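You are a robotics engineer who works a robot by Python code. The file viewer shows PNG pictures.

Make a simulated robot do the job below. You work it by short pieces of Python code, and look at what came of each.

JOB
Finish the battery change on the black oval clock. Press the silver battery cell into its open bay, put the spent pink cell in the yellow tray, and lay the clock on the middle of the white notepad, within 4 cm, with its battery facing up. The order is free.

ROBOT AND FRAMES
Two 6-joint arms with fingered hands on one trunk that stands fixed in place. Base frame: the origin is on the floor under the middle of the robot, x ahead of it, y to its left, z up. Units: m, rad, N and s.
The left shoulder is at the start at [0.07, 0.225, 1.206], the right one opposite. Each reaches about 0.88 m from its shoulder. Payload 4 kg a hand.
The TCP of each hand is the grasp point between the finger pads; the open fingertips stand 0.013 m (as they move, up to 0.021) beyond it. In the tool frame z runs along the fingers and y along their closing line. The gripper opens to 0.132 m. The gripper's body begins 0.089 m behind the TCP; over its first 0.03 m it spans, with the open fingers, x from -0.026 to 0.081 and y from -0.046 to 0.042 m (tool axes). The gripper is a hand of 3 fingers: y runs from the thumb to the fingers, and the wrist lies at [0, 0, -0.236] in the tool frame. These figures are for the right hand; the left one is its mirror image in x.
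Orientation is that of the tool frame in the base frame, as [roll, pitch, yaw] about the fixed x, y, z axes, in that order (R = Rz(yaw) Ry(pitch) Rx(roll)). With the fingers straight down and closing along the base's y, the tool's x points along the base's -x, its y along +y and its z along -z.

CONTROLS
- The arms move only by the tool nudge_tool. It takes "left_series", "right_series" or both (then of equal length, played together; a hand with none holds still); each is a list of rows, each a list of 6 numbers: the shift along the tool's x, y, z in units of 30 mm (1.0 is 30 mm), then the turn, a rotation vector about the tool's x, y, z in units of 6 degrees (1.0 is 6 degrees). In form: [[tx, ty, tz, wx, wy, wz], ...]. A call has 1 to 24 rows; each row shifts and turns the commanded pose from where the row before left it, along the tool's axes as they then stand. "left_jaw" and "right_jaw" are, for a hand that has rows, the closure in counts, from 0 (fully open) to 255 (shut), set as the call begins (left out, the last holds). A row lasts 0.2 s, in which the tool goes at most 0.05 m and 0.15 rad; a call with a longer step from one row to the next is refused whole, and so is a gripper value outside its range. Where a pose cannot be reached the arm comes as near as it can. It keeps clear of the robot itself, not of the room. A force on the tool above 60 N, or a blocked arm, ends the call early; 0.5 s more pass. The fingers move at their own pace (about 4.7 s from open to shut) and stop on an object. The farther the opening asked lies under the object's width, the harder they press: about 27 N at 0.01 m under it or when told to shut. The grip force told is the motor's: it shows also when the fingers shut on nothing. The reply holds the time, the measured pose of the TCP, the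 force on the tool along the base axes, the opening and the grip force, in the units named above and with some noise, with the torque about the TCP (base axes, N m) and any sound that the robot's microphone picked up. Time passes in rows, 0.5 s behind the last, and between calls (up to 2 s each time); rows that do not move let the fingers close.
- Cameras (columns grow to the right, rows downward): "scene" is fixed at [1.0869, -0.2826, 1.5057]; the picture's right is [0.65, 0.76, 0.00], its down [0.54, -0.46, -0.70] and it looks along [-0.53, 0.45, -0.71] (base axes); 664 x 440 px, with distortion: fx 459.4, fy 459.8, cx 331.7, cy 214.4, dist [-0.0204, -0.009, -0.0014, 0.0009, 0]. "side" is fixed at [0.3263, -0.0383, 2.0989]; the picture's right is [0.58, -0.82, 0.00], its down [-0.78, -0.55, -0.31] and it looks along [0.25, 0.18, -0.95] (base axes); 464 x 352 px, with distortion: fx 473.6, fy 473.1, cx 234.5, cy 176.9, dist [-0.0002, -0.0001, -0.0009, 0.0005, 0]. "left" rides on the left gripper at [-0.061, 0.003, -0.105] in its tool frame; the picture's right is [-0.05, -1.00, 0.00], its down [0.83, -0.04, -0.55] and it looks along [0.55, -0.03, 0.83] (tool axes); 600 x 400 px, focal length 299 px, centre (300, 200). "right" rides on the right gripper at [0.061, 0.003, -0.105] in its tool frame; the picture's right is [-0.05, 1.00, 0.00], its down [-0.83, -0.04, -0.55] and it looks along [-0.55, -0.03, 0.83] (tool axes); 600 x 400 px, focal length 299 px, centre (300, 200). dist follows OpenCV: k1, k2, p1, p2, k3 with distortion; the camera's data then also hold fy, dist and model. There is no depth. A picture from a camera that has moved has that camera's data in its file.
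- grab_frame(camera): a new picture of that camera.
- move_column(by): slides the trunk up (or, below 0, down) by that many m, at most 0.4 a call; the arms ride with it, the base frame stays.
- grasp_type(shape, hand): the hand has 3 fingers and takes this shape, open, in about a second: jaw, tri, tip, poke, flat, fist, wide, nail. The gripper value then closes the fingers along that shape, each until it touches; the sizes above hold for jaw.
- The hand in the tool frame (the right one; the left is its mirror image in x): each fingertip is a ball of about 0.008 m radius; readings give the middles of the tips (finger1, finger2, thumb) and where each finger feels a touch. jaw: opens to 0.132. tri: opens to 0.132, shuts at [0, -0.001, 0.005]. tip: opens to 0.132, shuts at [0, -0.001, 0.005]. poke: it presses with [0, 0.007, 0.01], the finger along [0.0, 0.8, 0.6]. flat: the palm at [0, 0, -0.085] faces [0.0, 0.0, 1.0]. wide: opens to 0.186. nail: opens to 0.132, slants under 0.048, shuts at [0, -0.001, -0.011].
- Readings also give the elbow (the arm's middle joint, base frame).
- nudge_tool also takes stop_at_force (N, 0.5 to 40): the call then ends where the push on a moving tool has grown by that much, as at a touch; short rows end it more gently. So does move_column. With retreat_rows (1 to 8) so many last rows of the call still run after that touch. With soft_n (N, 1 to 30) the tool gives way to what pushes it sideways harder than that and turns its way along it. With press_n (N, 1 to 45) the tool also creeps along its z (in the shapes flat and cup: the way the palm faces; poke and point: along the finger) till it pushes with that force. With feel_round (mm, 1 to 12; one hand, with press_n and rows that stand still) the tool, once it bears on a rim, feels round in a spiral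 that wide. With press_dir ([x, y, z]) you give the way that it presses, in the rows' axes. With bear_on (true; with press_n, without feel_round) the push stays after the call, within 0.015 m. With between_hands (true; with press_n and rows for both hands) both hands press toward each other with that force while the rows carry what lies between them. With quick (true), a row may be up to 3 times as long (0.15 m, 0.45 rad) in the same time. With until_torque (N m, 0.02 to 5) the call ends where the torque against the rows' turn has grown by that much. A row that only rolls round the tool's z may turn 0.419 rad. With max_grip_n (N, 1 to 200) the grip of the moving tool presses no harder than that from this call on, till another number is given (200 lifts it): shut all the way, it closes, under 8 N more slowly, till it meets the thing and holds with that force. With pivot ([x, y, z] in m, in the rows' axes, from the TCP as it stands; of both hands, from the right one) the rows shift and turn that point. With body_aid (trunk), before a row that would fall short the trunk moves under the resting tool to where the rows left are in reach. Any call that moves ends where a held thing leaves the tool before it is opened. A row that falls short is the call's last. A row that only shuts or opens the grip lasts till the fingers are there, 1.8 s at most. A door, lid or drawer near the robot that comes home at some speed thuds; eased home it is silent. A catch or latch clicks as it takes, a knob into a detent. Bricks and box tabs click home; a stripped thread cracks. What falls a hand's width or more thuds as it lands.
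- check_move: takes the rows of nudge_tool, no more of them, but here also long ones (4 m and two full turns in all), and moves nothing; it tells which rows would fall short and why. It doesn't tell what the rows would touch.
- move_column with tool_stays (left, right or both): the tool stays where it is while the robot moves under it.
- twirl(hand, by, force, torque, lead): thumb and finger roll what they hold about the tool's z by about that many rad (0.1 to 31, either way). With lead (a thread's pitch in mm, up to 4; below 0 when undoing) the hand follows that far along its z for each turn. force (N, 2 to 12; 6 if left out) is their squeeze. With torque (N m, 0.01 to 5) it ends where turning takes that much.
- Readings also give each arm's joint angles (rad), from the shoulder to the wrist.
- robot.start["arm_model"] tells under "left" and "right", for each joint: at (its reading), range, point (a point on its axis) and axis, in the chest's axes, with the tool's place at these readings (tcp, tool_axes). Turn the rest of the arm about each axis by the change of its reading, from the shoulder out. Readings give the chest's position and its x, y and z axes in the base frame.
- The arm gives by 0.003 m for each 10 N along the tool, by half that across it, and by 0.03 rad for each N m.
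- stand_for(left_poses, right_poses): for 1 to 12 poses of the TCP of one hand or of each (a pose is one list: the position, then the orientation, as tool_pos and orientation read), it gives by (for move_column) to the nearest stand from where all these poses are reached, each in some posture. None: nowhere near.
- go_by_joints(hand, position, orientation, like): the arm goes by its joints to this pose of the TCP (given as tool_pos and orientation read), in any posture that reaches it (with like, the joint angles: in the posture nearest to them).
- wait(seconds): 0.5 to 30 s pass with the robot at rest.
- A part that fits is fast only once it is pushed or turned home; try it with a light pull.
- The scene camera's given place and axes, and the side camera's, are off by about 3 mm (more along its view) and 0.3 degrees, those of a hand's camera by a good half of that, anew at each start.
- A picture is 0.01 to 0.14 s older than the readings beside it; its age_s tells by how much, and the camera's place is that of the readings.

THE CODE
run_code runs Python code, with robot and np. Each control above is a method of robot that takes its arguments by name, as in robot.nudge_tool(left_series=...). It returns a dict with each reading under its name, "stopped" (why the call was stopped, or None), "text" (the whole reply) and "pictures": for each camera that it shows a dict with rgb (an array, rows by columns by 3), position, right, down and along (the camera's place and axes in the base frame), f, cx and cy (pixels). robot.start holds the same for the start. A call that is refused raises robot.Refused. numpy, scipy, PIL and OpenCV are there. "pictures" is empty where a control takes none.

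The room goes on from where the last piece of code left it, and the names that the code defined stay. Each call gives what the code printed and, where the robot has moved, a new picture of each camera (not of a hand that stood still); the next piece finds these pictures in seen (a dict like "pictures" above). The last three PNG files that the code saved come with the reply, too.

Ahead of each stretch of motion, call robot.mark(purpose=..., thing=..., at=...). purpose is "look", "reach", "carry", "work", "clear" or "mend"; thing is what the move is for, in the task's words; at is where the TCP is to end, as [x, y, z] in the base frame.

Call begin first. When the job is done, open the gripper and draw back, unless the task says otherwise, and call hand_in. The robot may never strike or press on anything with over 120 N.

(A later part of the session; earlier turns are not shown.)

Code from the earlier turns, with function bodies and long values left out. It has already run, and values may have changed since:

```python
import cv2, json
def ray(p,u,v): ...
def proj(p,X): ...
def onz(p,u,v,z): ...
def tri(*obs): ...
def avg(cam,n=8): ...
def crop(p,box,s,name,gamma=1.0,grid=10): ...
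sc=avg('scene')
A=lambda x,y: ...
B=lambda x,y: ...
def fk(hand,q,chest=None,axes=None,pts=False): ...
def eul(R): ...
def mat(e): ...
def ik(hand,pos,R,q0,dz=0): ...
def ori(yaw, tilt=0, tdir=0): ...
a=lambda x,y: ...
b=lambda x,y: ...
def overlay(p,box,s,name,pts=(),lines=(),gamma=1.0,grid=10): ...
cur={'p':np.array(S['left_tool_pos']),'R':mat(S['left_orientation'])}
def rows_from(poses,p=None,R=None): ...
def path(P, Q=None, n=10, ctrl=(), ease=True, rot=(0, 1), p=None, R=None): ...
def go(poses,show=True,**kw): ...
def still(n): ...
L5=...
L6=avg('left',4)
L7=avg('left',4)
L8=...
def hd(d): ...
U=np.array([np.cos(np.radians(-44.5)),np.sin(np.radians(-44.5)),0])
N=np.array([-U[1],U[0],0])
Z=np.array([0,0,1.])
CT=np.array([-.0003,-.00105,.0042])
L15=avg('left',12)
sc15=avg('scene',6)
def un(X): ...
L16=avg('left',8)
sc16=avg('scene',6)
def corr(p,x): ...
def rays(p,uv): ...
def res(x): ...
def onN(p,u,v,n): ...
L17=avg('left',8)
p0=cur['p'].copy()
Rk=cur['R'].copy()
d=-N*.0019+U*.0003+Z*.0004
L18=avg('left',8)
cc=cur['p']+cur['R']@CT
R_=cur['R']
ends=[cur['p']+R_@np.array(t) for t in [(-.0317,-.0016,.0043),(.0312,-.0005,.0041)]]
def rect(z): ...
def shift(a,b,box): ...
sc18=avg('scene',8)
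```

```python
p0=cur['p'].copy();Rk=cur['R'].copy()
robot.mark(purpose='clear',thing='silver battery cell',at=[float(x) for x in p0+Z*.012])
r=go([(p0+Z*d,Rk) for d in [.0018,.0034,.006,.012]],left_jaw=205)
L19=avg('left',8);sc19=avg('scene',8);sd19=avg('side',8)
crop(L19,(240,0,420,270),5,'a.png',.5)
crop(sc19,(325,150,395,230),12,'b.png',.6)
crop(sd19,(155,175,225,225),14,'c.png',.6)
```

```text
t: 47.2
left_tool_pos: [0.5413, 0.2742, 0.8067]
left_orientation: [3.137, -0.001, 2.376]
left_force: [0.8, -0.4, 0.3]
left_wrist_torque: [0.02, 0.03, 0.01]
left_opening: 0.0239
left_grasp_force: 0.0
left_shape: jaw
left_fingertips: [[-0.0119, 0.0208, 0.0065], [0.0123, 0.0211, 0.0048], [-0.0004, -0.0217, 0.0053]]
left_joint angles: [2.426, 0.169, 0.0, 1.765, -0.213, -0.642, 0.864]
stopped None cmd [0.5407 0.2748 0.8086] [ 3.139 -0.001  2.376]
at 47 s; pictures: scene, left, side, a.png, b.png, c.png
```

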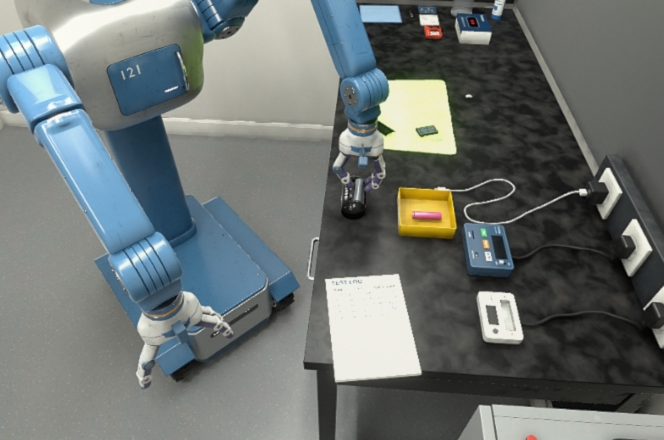

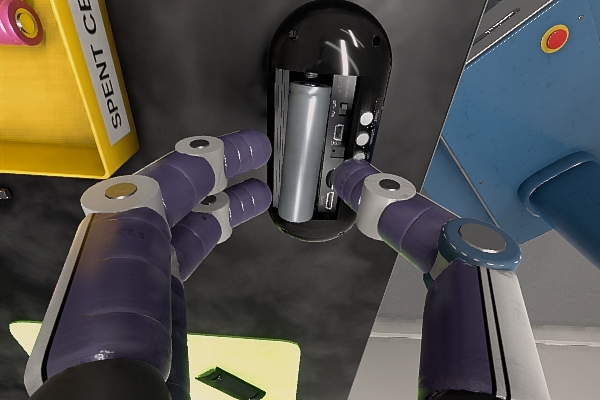

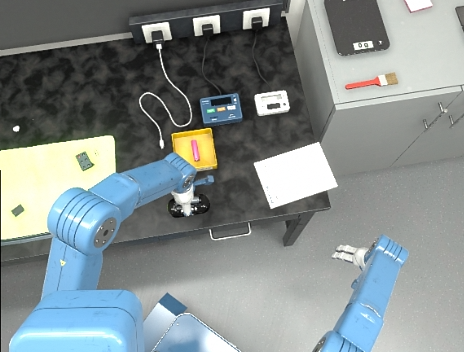

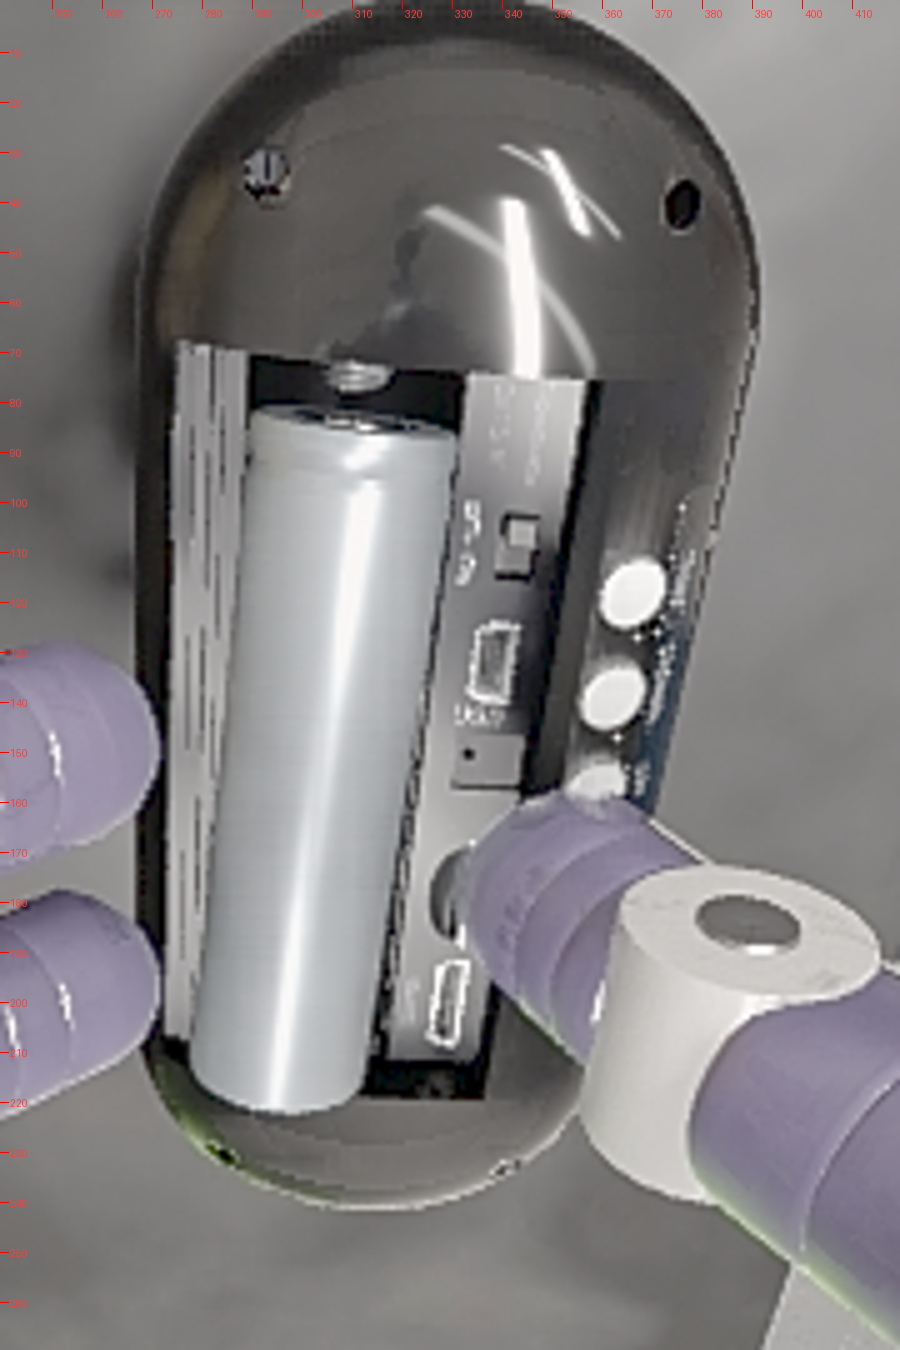

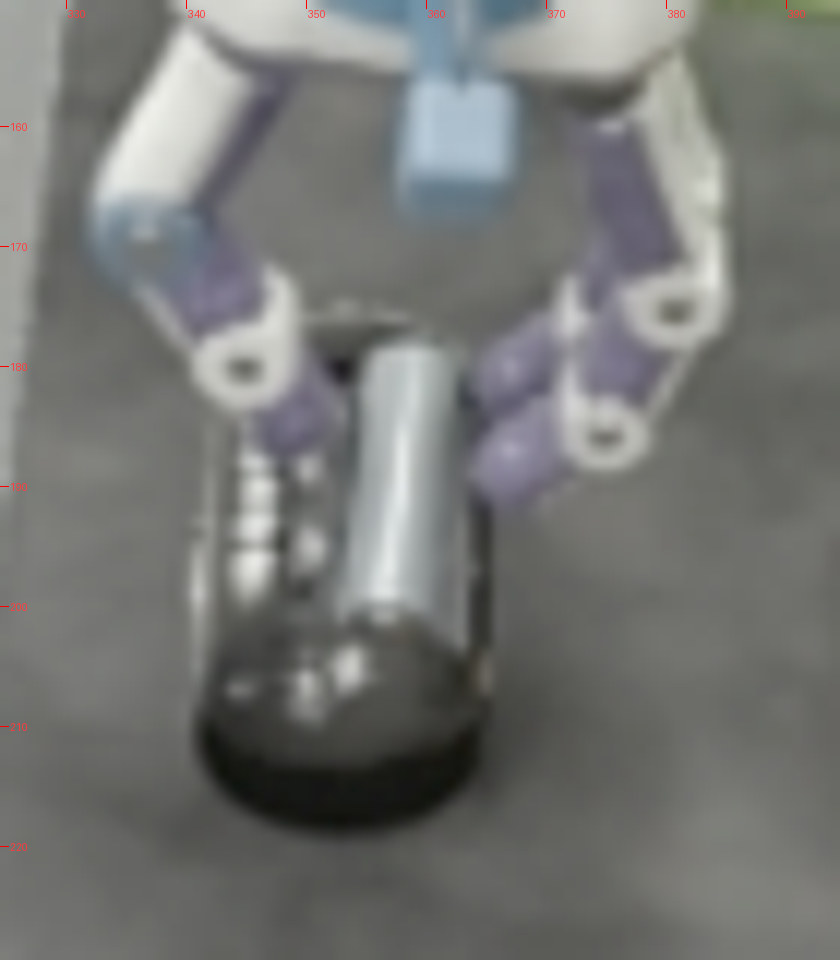

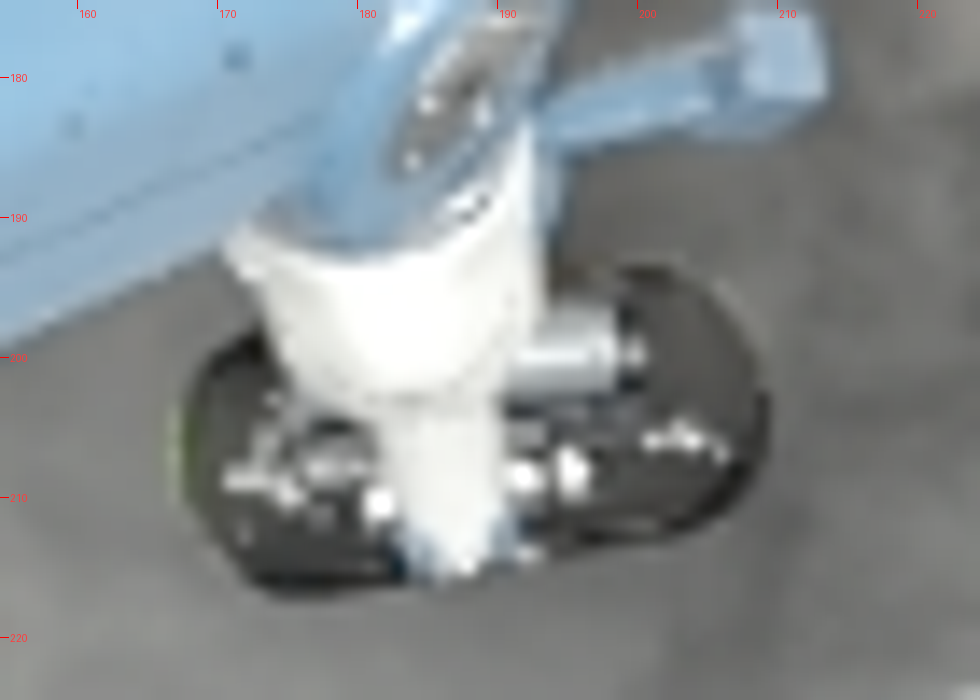

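```python
def cellpt(p,a_,b_,D=.01825):
    o,r1=ray(p,*a_);_,r2=ray(p,*b_);ang=np.arccos(r1@r2)/2;m=(r1+r2)/np.linalg.norm(r1+r2)
    return un(o+m*D/2/np.sin(ang))
print(cellpt(L19,(288.3,97),(329.5,99.5)),cellpt(L19,(283.6,150),(321.8,152.3)),cellpt(L19,(278.2,205),(313,207)))
for z in [.78,.785,.79]:
    print(z,un(onz(L19,310,86.5,z)),un(onz(L19,295,222,z)))
print('trough',un(onz(L19,289.5,72,.7755)),un(onz(L19,332.8,76,.7755)),un(onz(L19,317.3,211.5,.7755)))
print(un(cur['p']))
```

```text
[0.219  0.5727 0.7768] [0.1951 0.5738 0.7802] [0.1651 0.5754 0.7833]
0.78 [0.2248 0.5727 0.78  ] [0.1519 0.5751 0.78  ]
0.785 [0.2259 0.5729 0.785 ] [0.1558 0.5752 0.785 ]
0.79 [0.227  0.5731 0.79  ] [0.1597 0.5754 0.79  ]
trough [0.2291 0.5817 0.7755] [0.2287 0.5631 0.7755] [0.1567 0.5629 0.7755]
[0.1939 0.575  0.8067]
at 47 s; pictures: none, as the robot has not moved
```

```python
Rq=ori(-44.5)
g=.1905*U+(.5750-.029)*N+Z*.8075
robot.mark(purpose='work',thing='silver battery cell',at=[float(g[0]),float(g[1]),.793])
p0=cur['p'].copy()
r=go(path(g,Rq,6,ctrl=[p0+Z*.005-N*.004,g+Z*.006]),left_jaw=174)
for t in r['left_fingertips']: print(un(cur['p']+cur['R']@np.array(t)))
L20=avg('left',8);sc20=avg('scene',8);sd20=avg('side',8)
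crop(L20,(170,0,400,270),4,'a.png',.5)
crop(sc20,(315,150,385,230),12,'b.png',.6)
crop(sd20,(155,175,225,225),14,'c.png',.6)
```

```text
t: 48.7
left_tool_pos: [0.5179, 0.2564, 0.8084]
left_orientation: [3.14, -0.001, 2.367]
left_force: [-0.4, 0.0, 0.7]
left_wrist_torque: [0.04, 0.02, -0.01]
left_opening: 0.0396
left_grasp_force: 0.1
left_shape: jaw
left_fingertips: [[-0.0119, 0.0284, 0.0063], [0.0127, 0.029, 0.0048], [0.0007, -0.0304, 0.0054]]
left_touch: [-, [0.0159, 0.0296, 0.0149], -]
left_joint angles: [2.471, 0.119, 0.0, 1.866, -0.168, -0.59, 0.862]
stopped None cmd [0.5186 0.2559 0.8075] [3.1416 0.     2.3649] 

[0.2015 0.5743 0.8021]
[0.1769 0.5749 0.8037]
[0.189  0.5155 0.803 ]
at 49 s; pictures: scene, left, side, a.png, b.png, c.png
```

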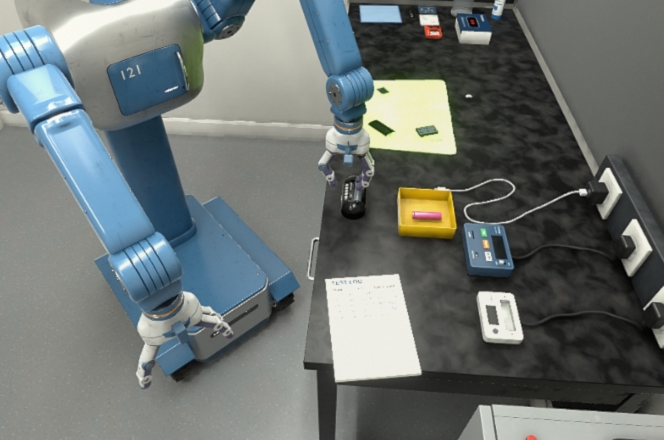

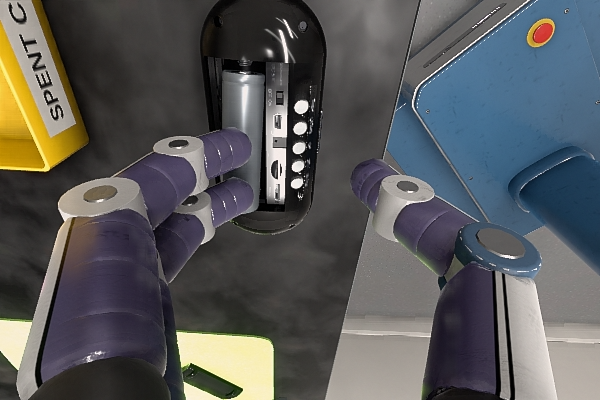

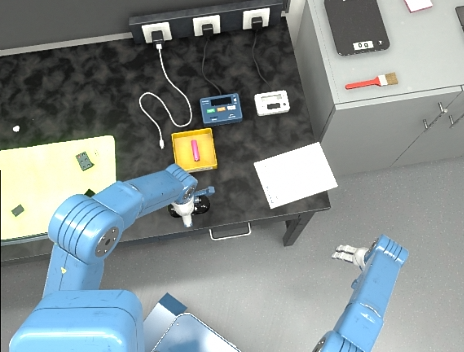

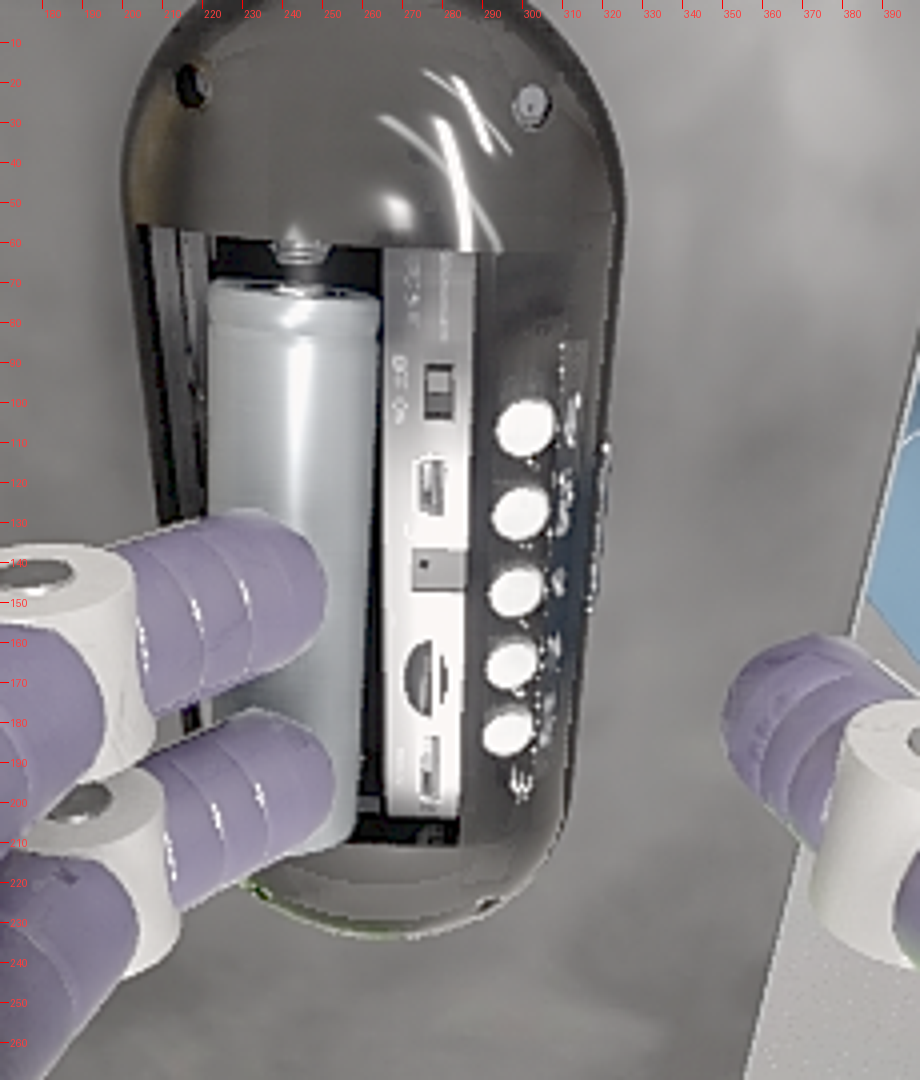

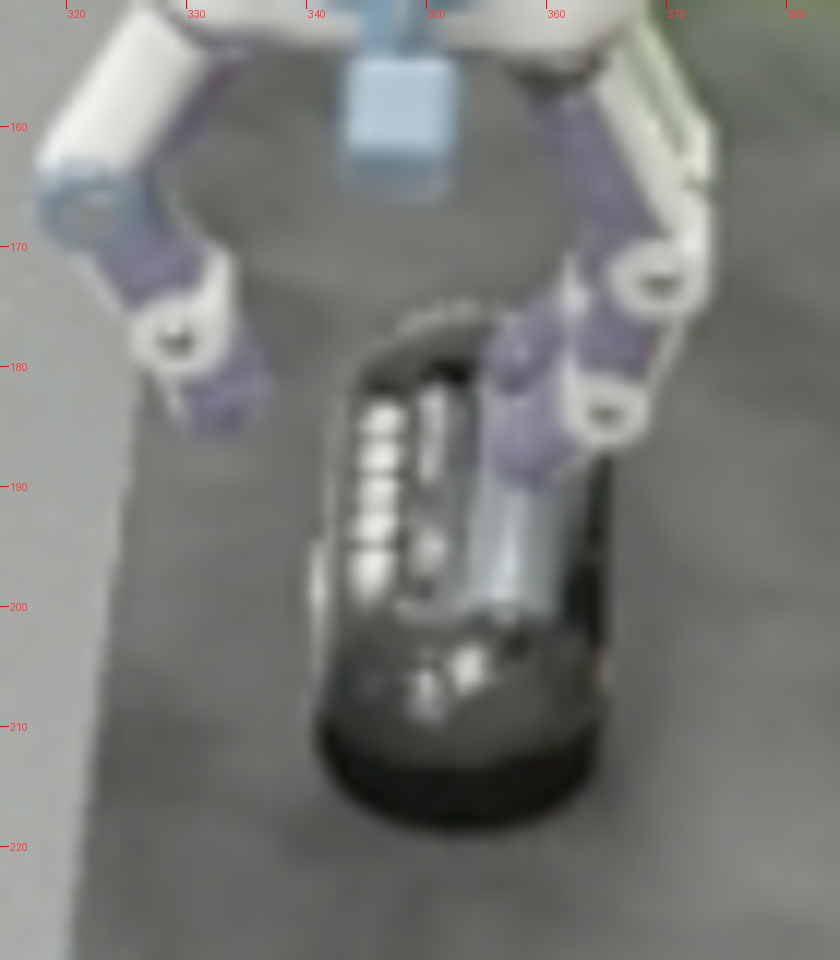

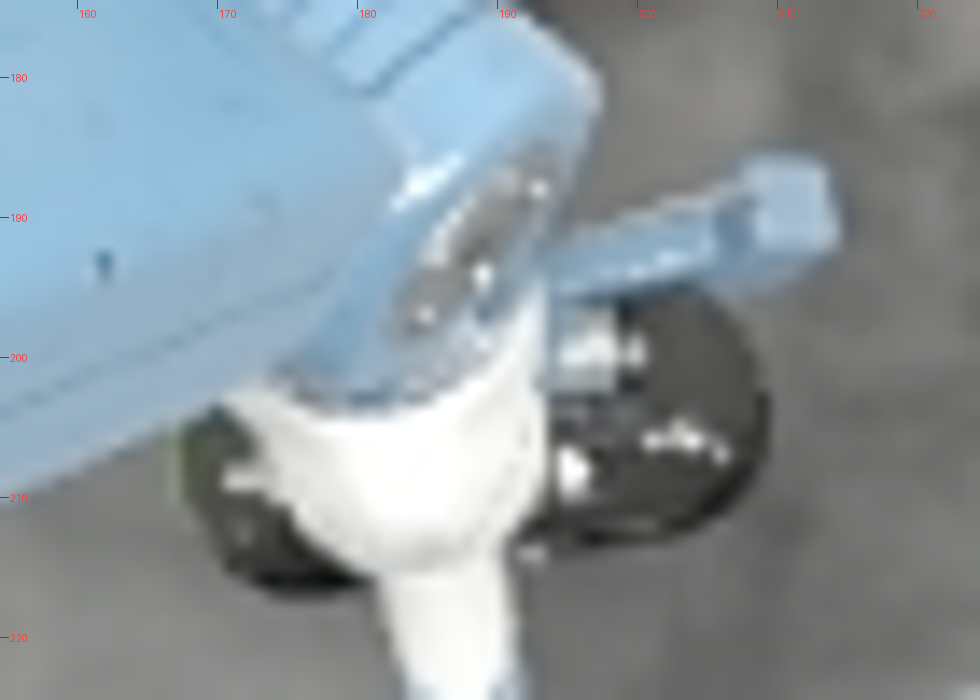

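```python
for n,a_,b_ in [('btn1',(366.3,118),(300.7,106.3)),('btn2',(362.2,139),(299.5,128)),('switch',(343.7,106.3),(279,94.5)),('dot',(333.3,150.3),(275.4,140.6)),('contact',(311.5,75.5),(244.5,62.5)),('cell near',(310,84),(242.8,71.5)),('far corner top',(336.5,219.3),(284.3,210.5)),('far foot',(317.3,211.5),(266,203.3)),('outer corner',(274.7,67.7),(203.2,55.3))]:
    X,e=tri((L19,*a_),(L20,*b_));print(n,un(X),round(e[0],4))
print(cellpt(L20,(221.3,85),(263.5,87)))
crop(L20,(205,165,305,240),11,'a.png',.5,5)
crop(L19,(260,175,350,245),11,'b.png',.5,5)
```

```text
btn1 [0.2129 0.5464 0.78  ] 0.0
btn2 [0.2028 0.5464 0.7798] 0.0
switch [0.216  0.5564 0.7748] 0.0001
dot [0.1928 0.558  0.772 ] 0.0
contact [0.2277 0.572  0.771 ] 0.0003
cell near [0.2245 0.5725 0.7735] 0.0002
far corner top [0.1555 0.5523 0.7801] 0.0001
far foot [0.1563 0.5628 0.7749] 0.0
outer corner [0.2308 0.588  0.7772] 0.0001
[0.2192 0.5724 0.776 ]
at 49 s; pictures: a.png, b.png
```

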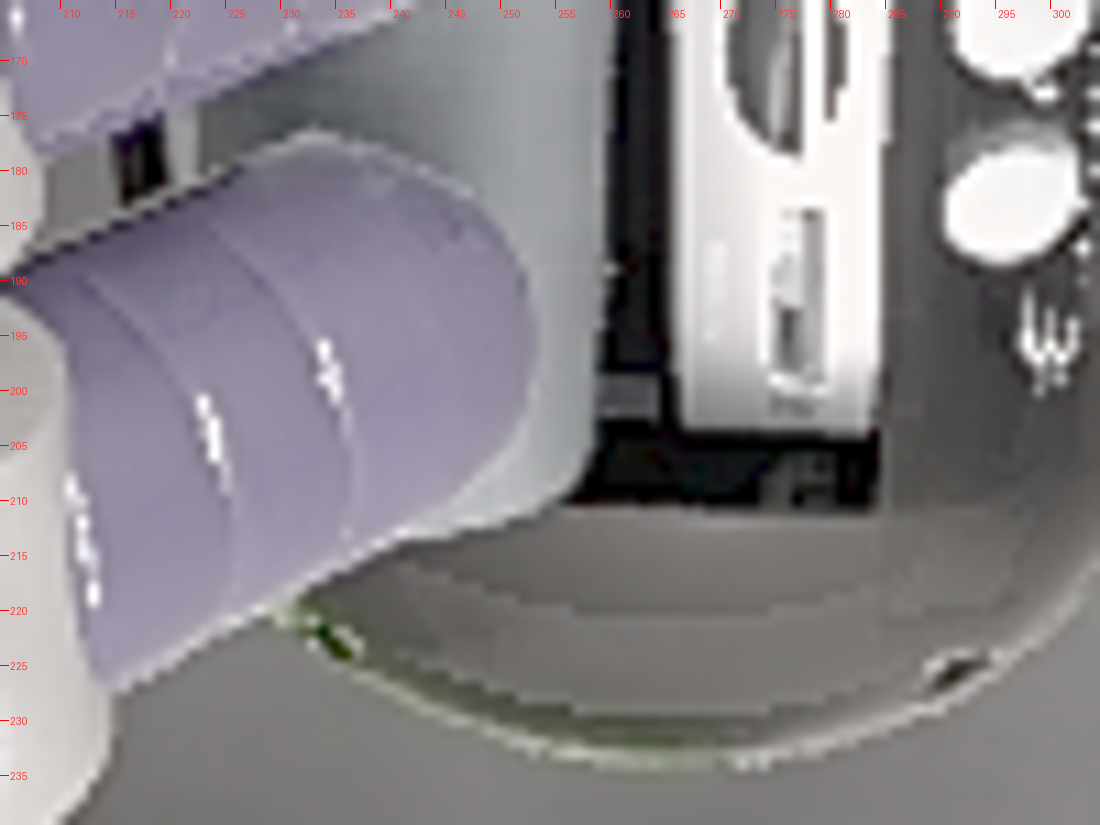

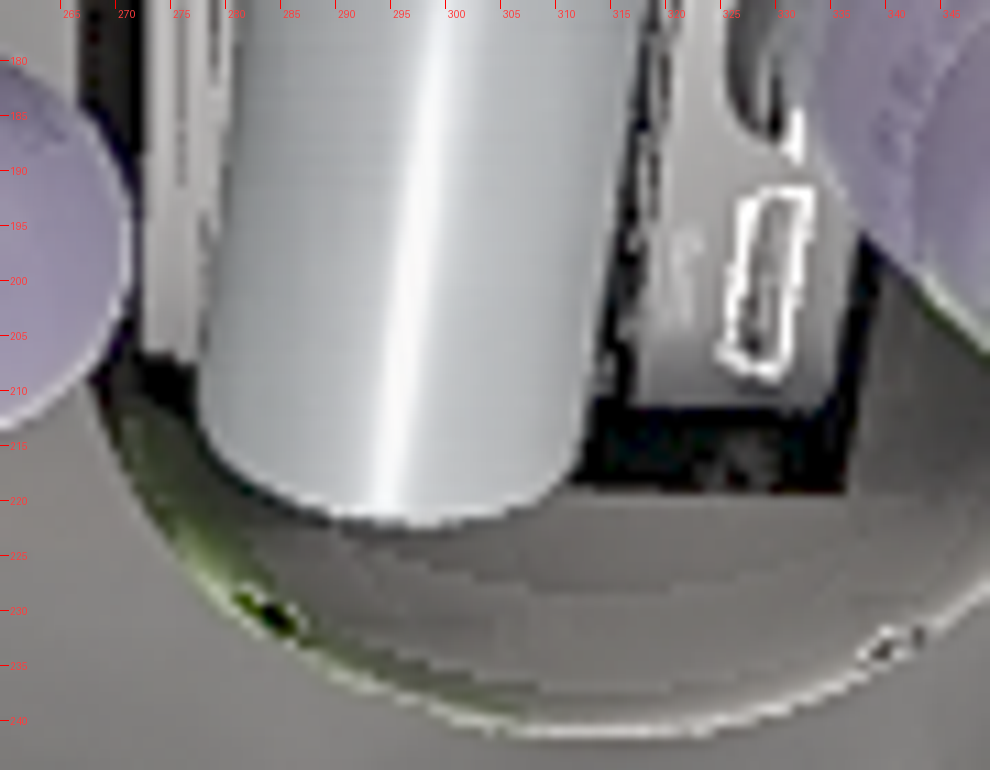

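```python
p0=cur['p'].copy();Rk=cur['R'].copy();d=U*.0045-N*.0024
robot.mark(purpose='work',thing='silver battery cell',at=[float(x) for x in p0+d-Z*.012])
r=go([(p0+d*i/6,Rk) for i in [0,1,2,3,4,5,6,6]],press_n=3)
def tips(r):
    for t in r['left_fingertips']: print(un(cur['p']+cur['R']@np.array(t)))
tips(r)
L21=avg('left',8);sc21=avg('scene',8)
crop(L21,(170,0,400,270),4,'a.png',.5)
crop(sc21,(315,150,385,230),12,'b.png',.6)
print(shift(sc20,sc21,(338,210,372,224)))
```

```text
t: 50.4
left_tool_pos: [0.5183, 0.2522, 0.807]
left_orientation: [3.139, -0.003, 2.367]
left_force: [-0.5, 0.5, 3.4]
left_wrist_torque: [0.09, -0.01, 0.04]
left_opening: 0.0398
left_grasp_force: 0.1
left_shape: jaw
left_fingertips: [[-0.0119, 0.0284, 0.0063], [0.0127, 0.029, 0.0048], [0.0007, -0.0304, 0.0054]]
left_touch: [-, [0.0157, 0.0286, 0.0135], -]
left_joint angles: [2.468, 0.099, 0.0, 1.864, -0.145, -0.585, 0.857]
stopped None cmd [0.5194 0.2515 0.8084] [ 3.14  -0.001  2.367] 

[0.2047 0.5716 0.8007]
[0.1801 0.5721 0.8023]
[0.1923 0.5128 0.8015]
[-1.1237  0.7411]
at 50 s; pictures: scene, left, side, a.png, b.png
```

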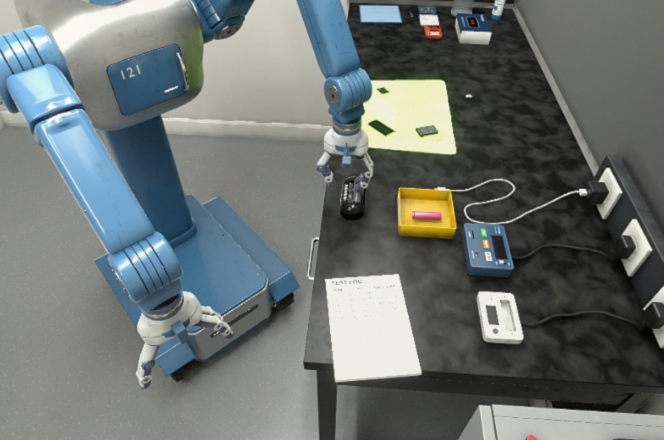

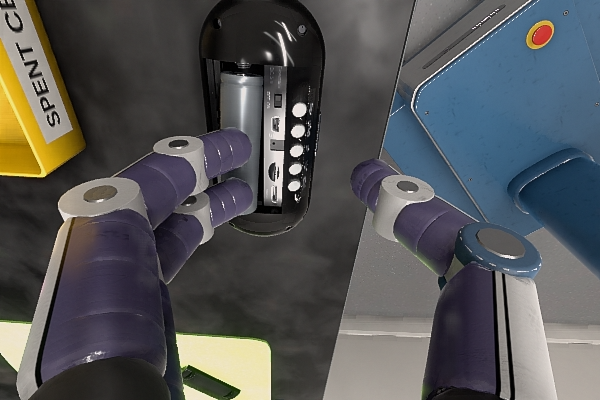

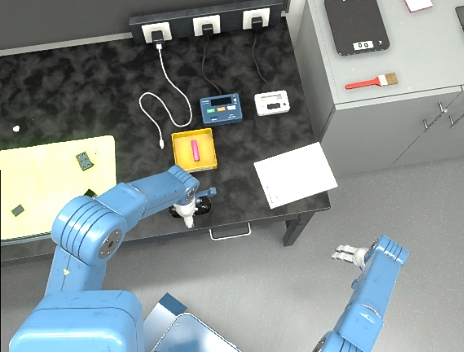

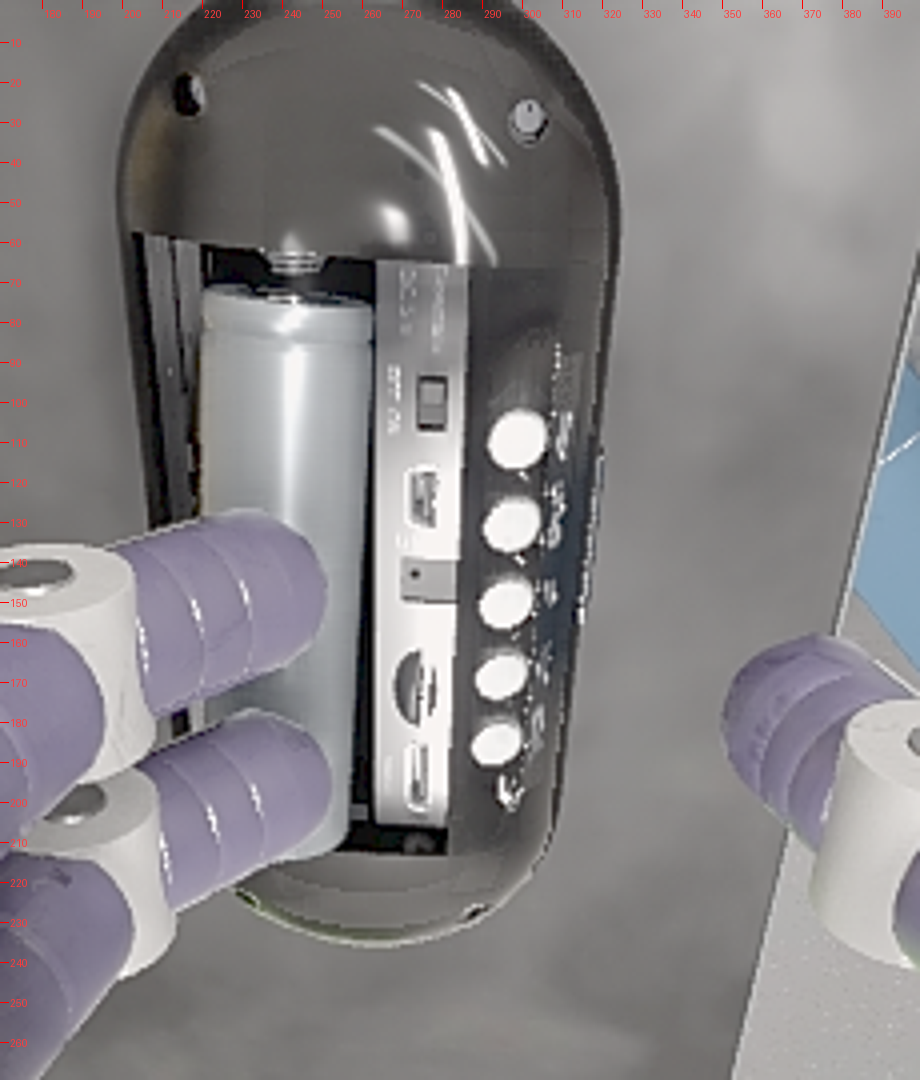

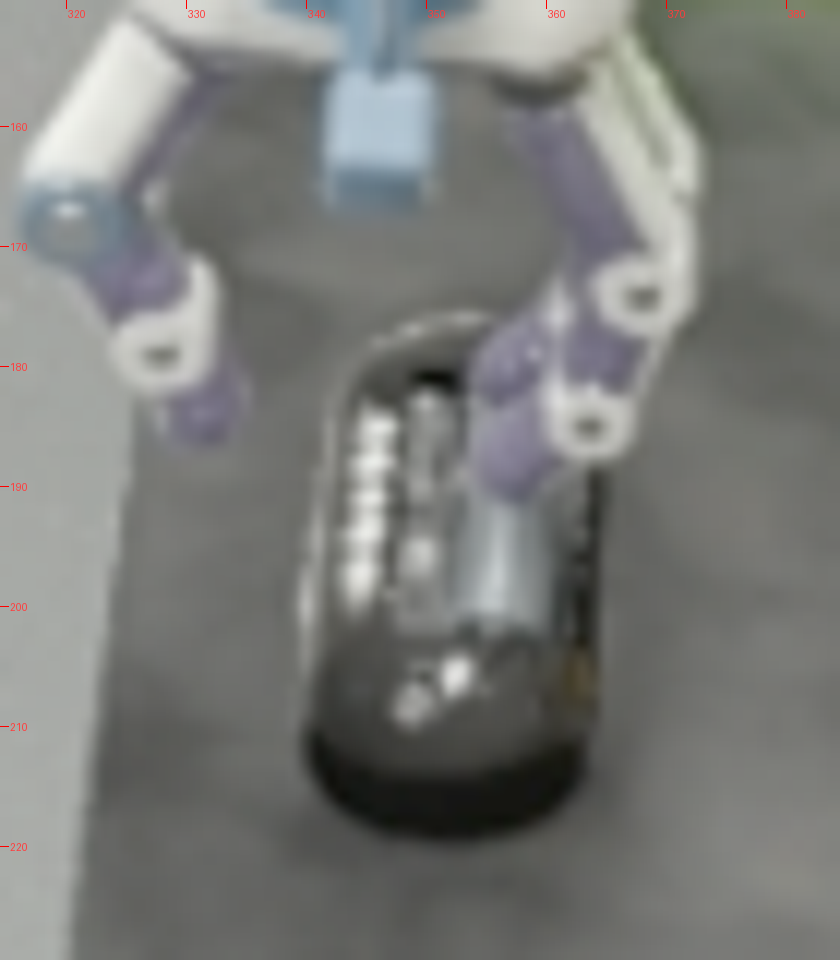

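```python
r=go(still(8),press_n=14)
tips(r)
L22=avg('left',8);sc22=avg('scene',8)
crop(L22,(170,0,400,270),4,'a.png',.5)
crop(sc22,(315,150,385,230),12,'b.png',.6)
print(shift(sc21,sc22,(338,210,372,224)))
```

```text
t: 52.5
left_tool_pos: [0.5197, 0.2512, 0.7929]
left_orientation: [3.133, -0.002, 2.368]
left_force: [-0.2, 1.8, 10.4]
left_mean force: [-0.36, 0.32, 5.21]
left_wrist_torque: [0.31, -0.19, 0.03]
left_opening: 0.0412
left_grasp_force: 0.0
left_shape: jaw
left_fingertips: [[-0.0122, 0.0293, 0.0053], [0.0127, 0.029, 0.0048], [0.0007, -0.0304, 0.0054]]
left_touch: [[-0.0118, 0.0262, 0.0076], [0.0118, 0.0327, 0.0049], -]
left_joint angles: [2.428, 0.096, 0.0, 1.859, -0.148, -0.548, 0.862]
stopped None cmd [0.5183 0.2522 0.807 ] [ 3.139 -0.003  2.367] 

[0.2067 0.5728 0.7878]
[0.1818 0.5724 0.7884]
[0.194  0.5131 0.7872]
[ 7.4284 -0.3079]
at 53 s; pictures: scene, left, side, a.png, b.png
```

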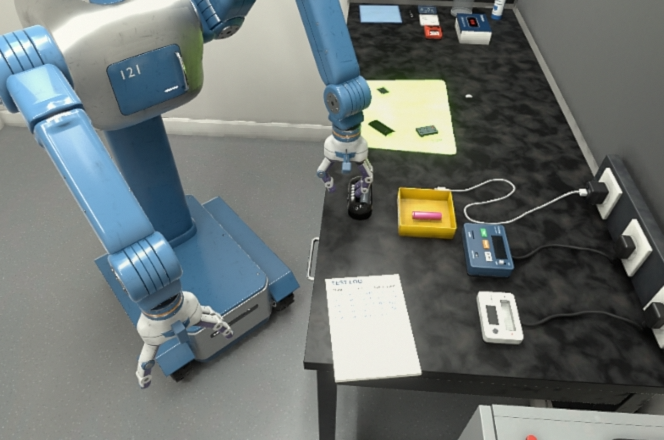

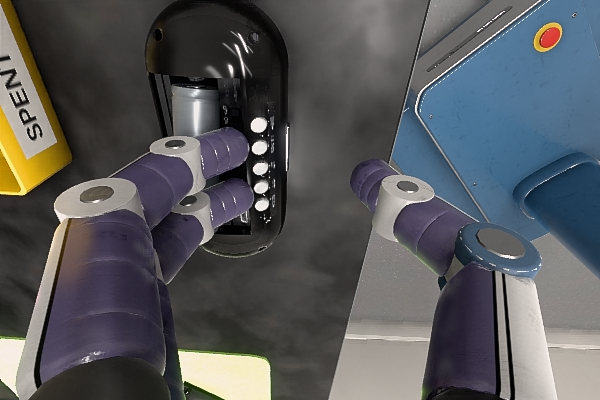

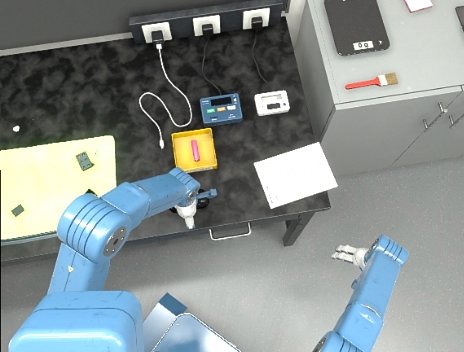

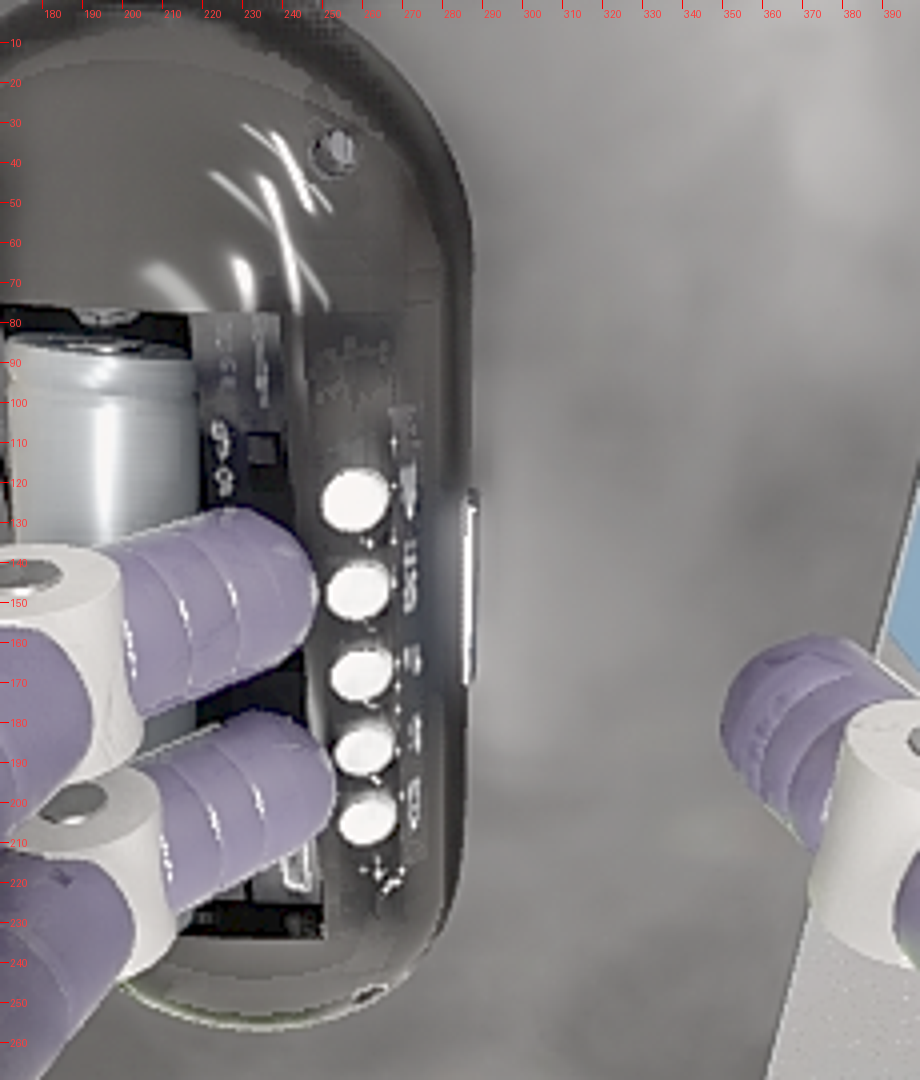

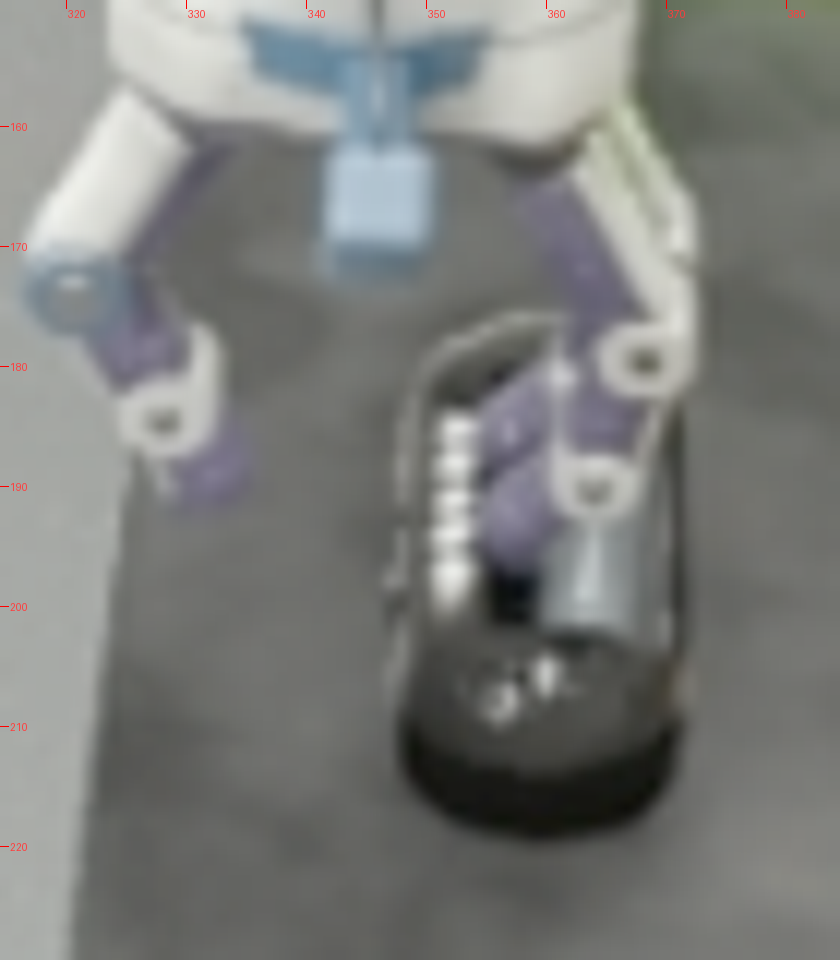

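```python
print(un(onz(L22,196,79,.771)),un(onz(L22,258.3,124.5,.78)),un(onz(L22,261.3,204,.78)))
p0=cur['p'].copy();Rq=ori(-45)
g=.19*U+.5865*N+Z*.815
robot.mark(purpose='mend',thing='silver battery cell',at=[float(x) for x in g])
r=go(path(g,Rq,9,ctrl=[p0+Z*.025,p0+Z*.03+N*.005,g+Z*.006]),left_jaw=212)
L23=avg('left',8);sc23=avg('scene',8);sd23=avg('side',8)
crop(L23,(230,0,410,270),5,'a.png',.5)
crop(sc23,(325,150,395,230),12,'b.png',.6)
```

```text
[0.2287 0.5882 0.771 ] [0.2147 0.5624 0.78  ] [0.1758 0.5617 0.78  ]
t: 54.7
left_tool_pos: [0.5475, 0.2851, 0.8092]
left_orientation: [-3.129, -0.001, 2.359]
left_force: [-0.8, -0.6, 0.4]
left_wrist_torque: [-0.01, 0.04, 0.05]
left_opening: 0.0235
left_grasp_force: 0.1
left_shape: jaw
left_fingertips: [[-0.012, 0.0195, 0.0049], [0.0122, 0.0193, 0.0051], [0.0, -0.0205, 0.0045]]
left_joint angles: [2.414, 0.204, 0.0, 1.723, -0.227, -0.682, 0.826]
stopped None cmd [0.5466 0.2851 0.815 ] [3.1416 0.     2.3562]
at 55 s; pictures: scene, left, side, a.png, b.png
```

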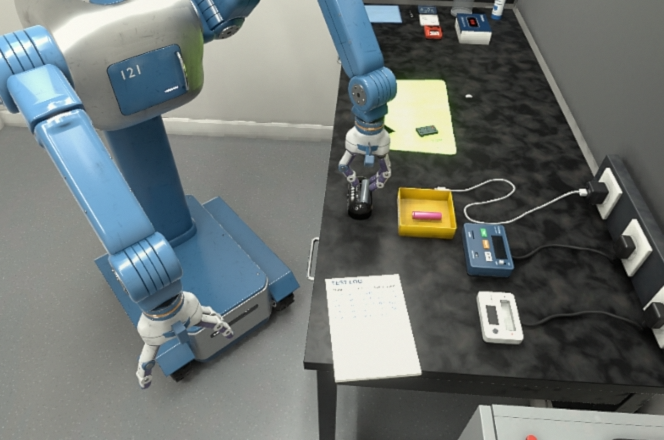

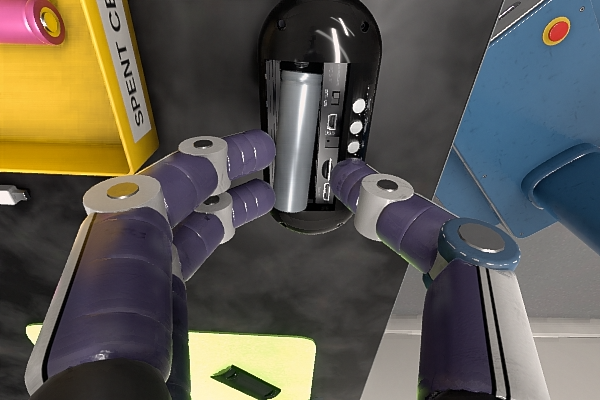

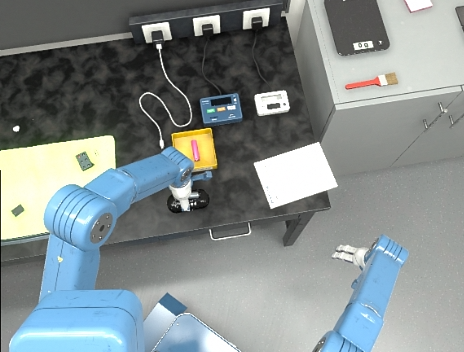

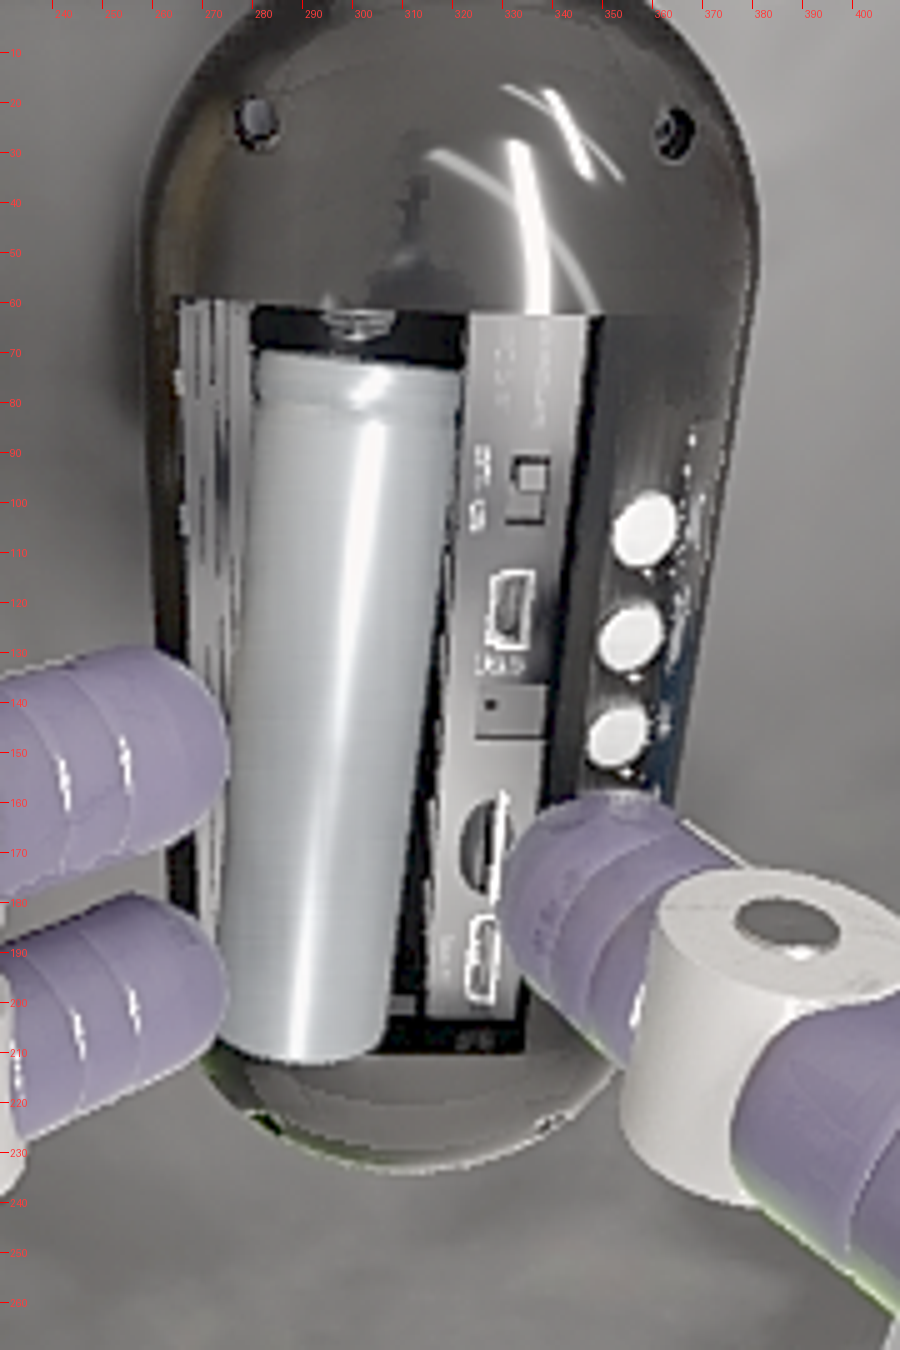

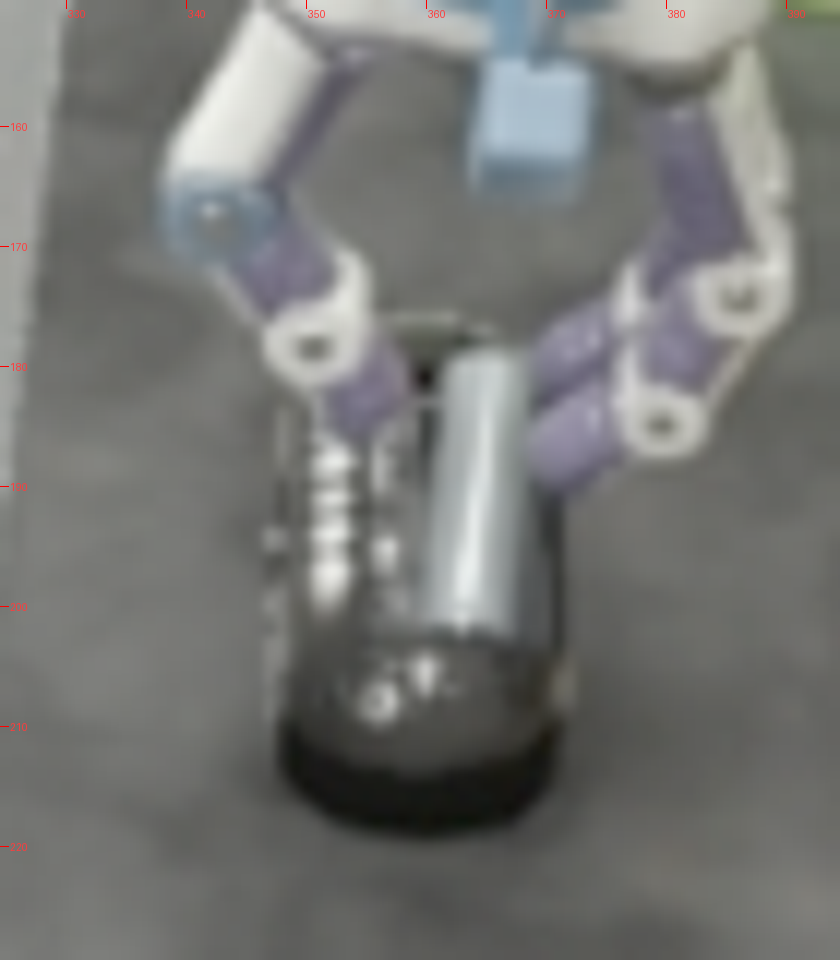

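```python
for nm,p,obs in [('L19',L19,dict(nearrim=(310,86.5),farrim=(295,222),contact=(311.5,78),tl=(289.5,72),tr=(332.8,76),foot=(317.3,211.5),btn1=(366.3,118))),('L23',L23,dict(nearrim=(301.3,71.5),farrim=(289,212.3),contact=(301.3,67.5),tl=(280,62),tr=(323.3,63.5),foot=(315,203.3),btn1=(358.5,105.3)))]:
    print(nm)
    for k,z in [('contact',.771),('tl',.7755),('tr',.7755),('foot',.7755),('btn1',.78)]: print(' ',k,un(onz(p,*obs[k],z)))
    for zn in [.781,.785]:
        a_=onz(p,*obs['nearrim'],zn)
        zs=np.arange(.78,.81,.0001);ds=[abs(np.linalg.norm(onz(p,*obs['farrim'],z)-a_)-.063) for z in zs]
        print('  rim tops',un(a_),un(onz(p,*obs['farrim'],zs[np.argmin(ds)])))
print(cellpt(L23,(280.3,86),(320.3,88)))
print('leaf',un(onz(L23,310,199,.775)),un(onz(L23,310,202,.775)),un(onz(L23,310,200,.77)))
for uv in [(186,342.5),(184,333),(191,328),(186.5,326.5),(182,329),(186.5,344)]:
    print(uv,onN(L7,*uv,.5781-.006),onN(L7,*uv,.5781+.006))
crop(L23,(260,170,350,240),12,'a.png',.5,5)
crop(L23,(260,45,350,110),12,'b.png',.5,5)
```

```text
L19
  contact [0.2264 0.572  0.771 ]
  tl [0.2291 0.5817 0.7755]
  tr [0.2287 0.5631 0.7755]
  foot [0.1567 0.5629 0.7755]
  btn1 [0.2129 0.5464 0.78  ]
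  rim tops [0.225  0.5728 0.781 ] [0.1636 0.5755 0.795 ]
  rim tops [0.2259 0.5729 0.785 ] [0.1638 0.5755 0.7952]
L23
  contact [0.2275 0.5862 0.771 ]
  tl [0.2301 0.5956 0.7755]
  tr [0.2303 0.5769 0.7755]
  foot [0.1574 0.5752 0.7755]
  btn1 [0.2144 0.56   0.78  ]
  rim tops [0.2277 0.5864 0.781 ] [0.1672 0.5897 0.7983]
  rim tops [0.2284 0.5865 0.785 ] [0.1668 0.5897 0.7978]
[0.2195 0.5863 0.7728]
leaf [0.1599 0.5781 0.775 ] [0.1578 0.578  0.775 ] [0.1559 0.5777 0.77  ]
(186, 342.5) [0.1612 0.5721 0.7748] [0.1656 0.5841 0.784 ]
(184, 333) [0.1569 0.5721 0.7665] [0.1615 0.5841 0.7761]
(191, 328) [0.1608 0.5721 0.7615] [0.1652 0.5841 0.7715]
(186.5, 326.5) [0.1568 0.5721 0.7603] [0.1614 0.5841 0.7703]
(182, 329) [0.1541 0.5721 0.7628] [0.1589 0.5841 0.7727]
(186.5, 344) [0.162  0.5721 0.7761] [0.1663 0.5841 0.7852]
at 55 s; pictures: a.png, b.png
```

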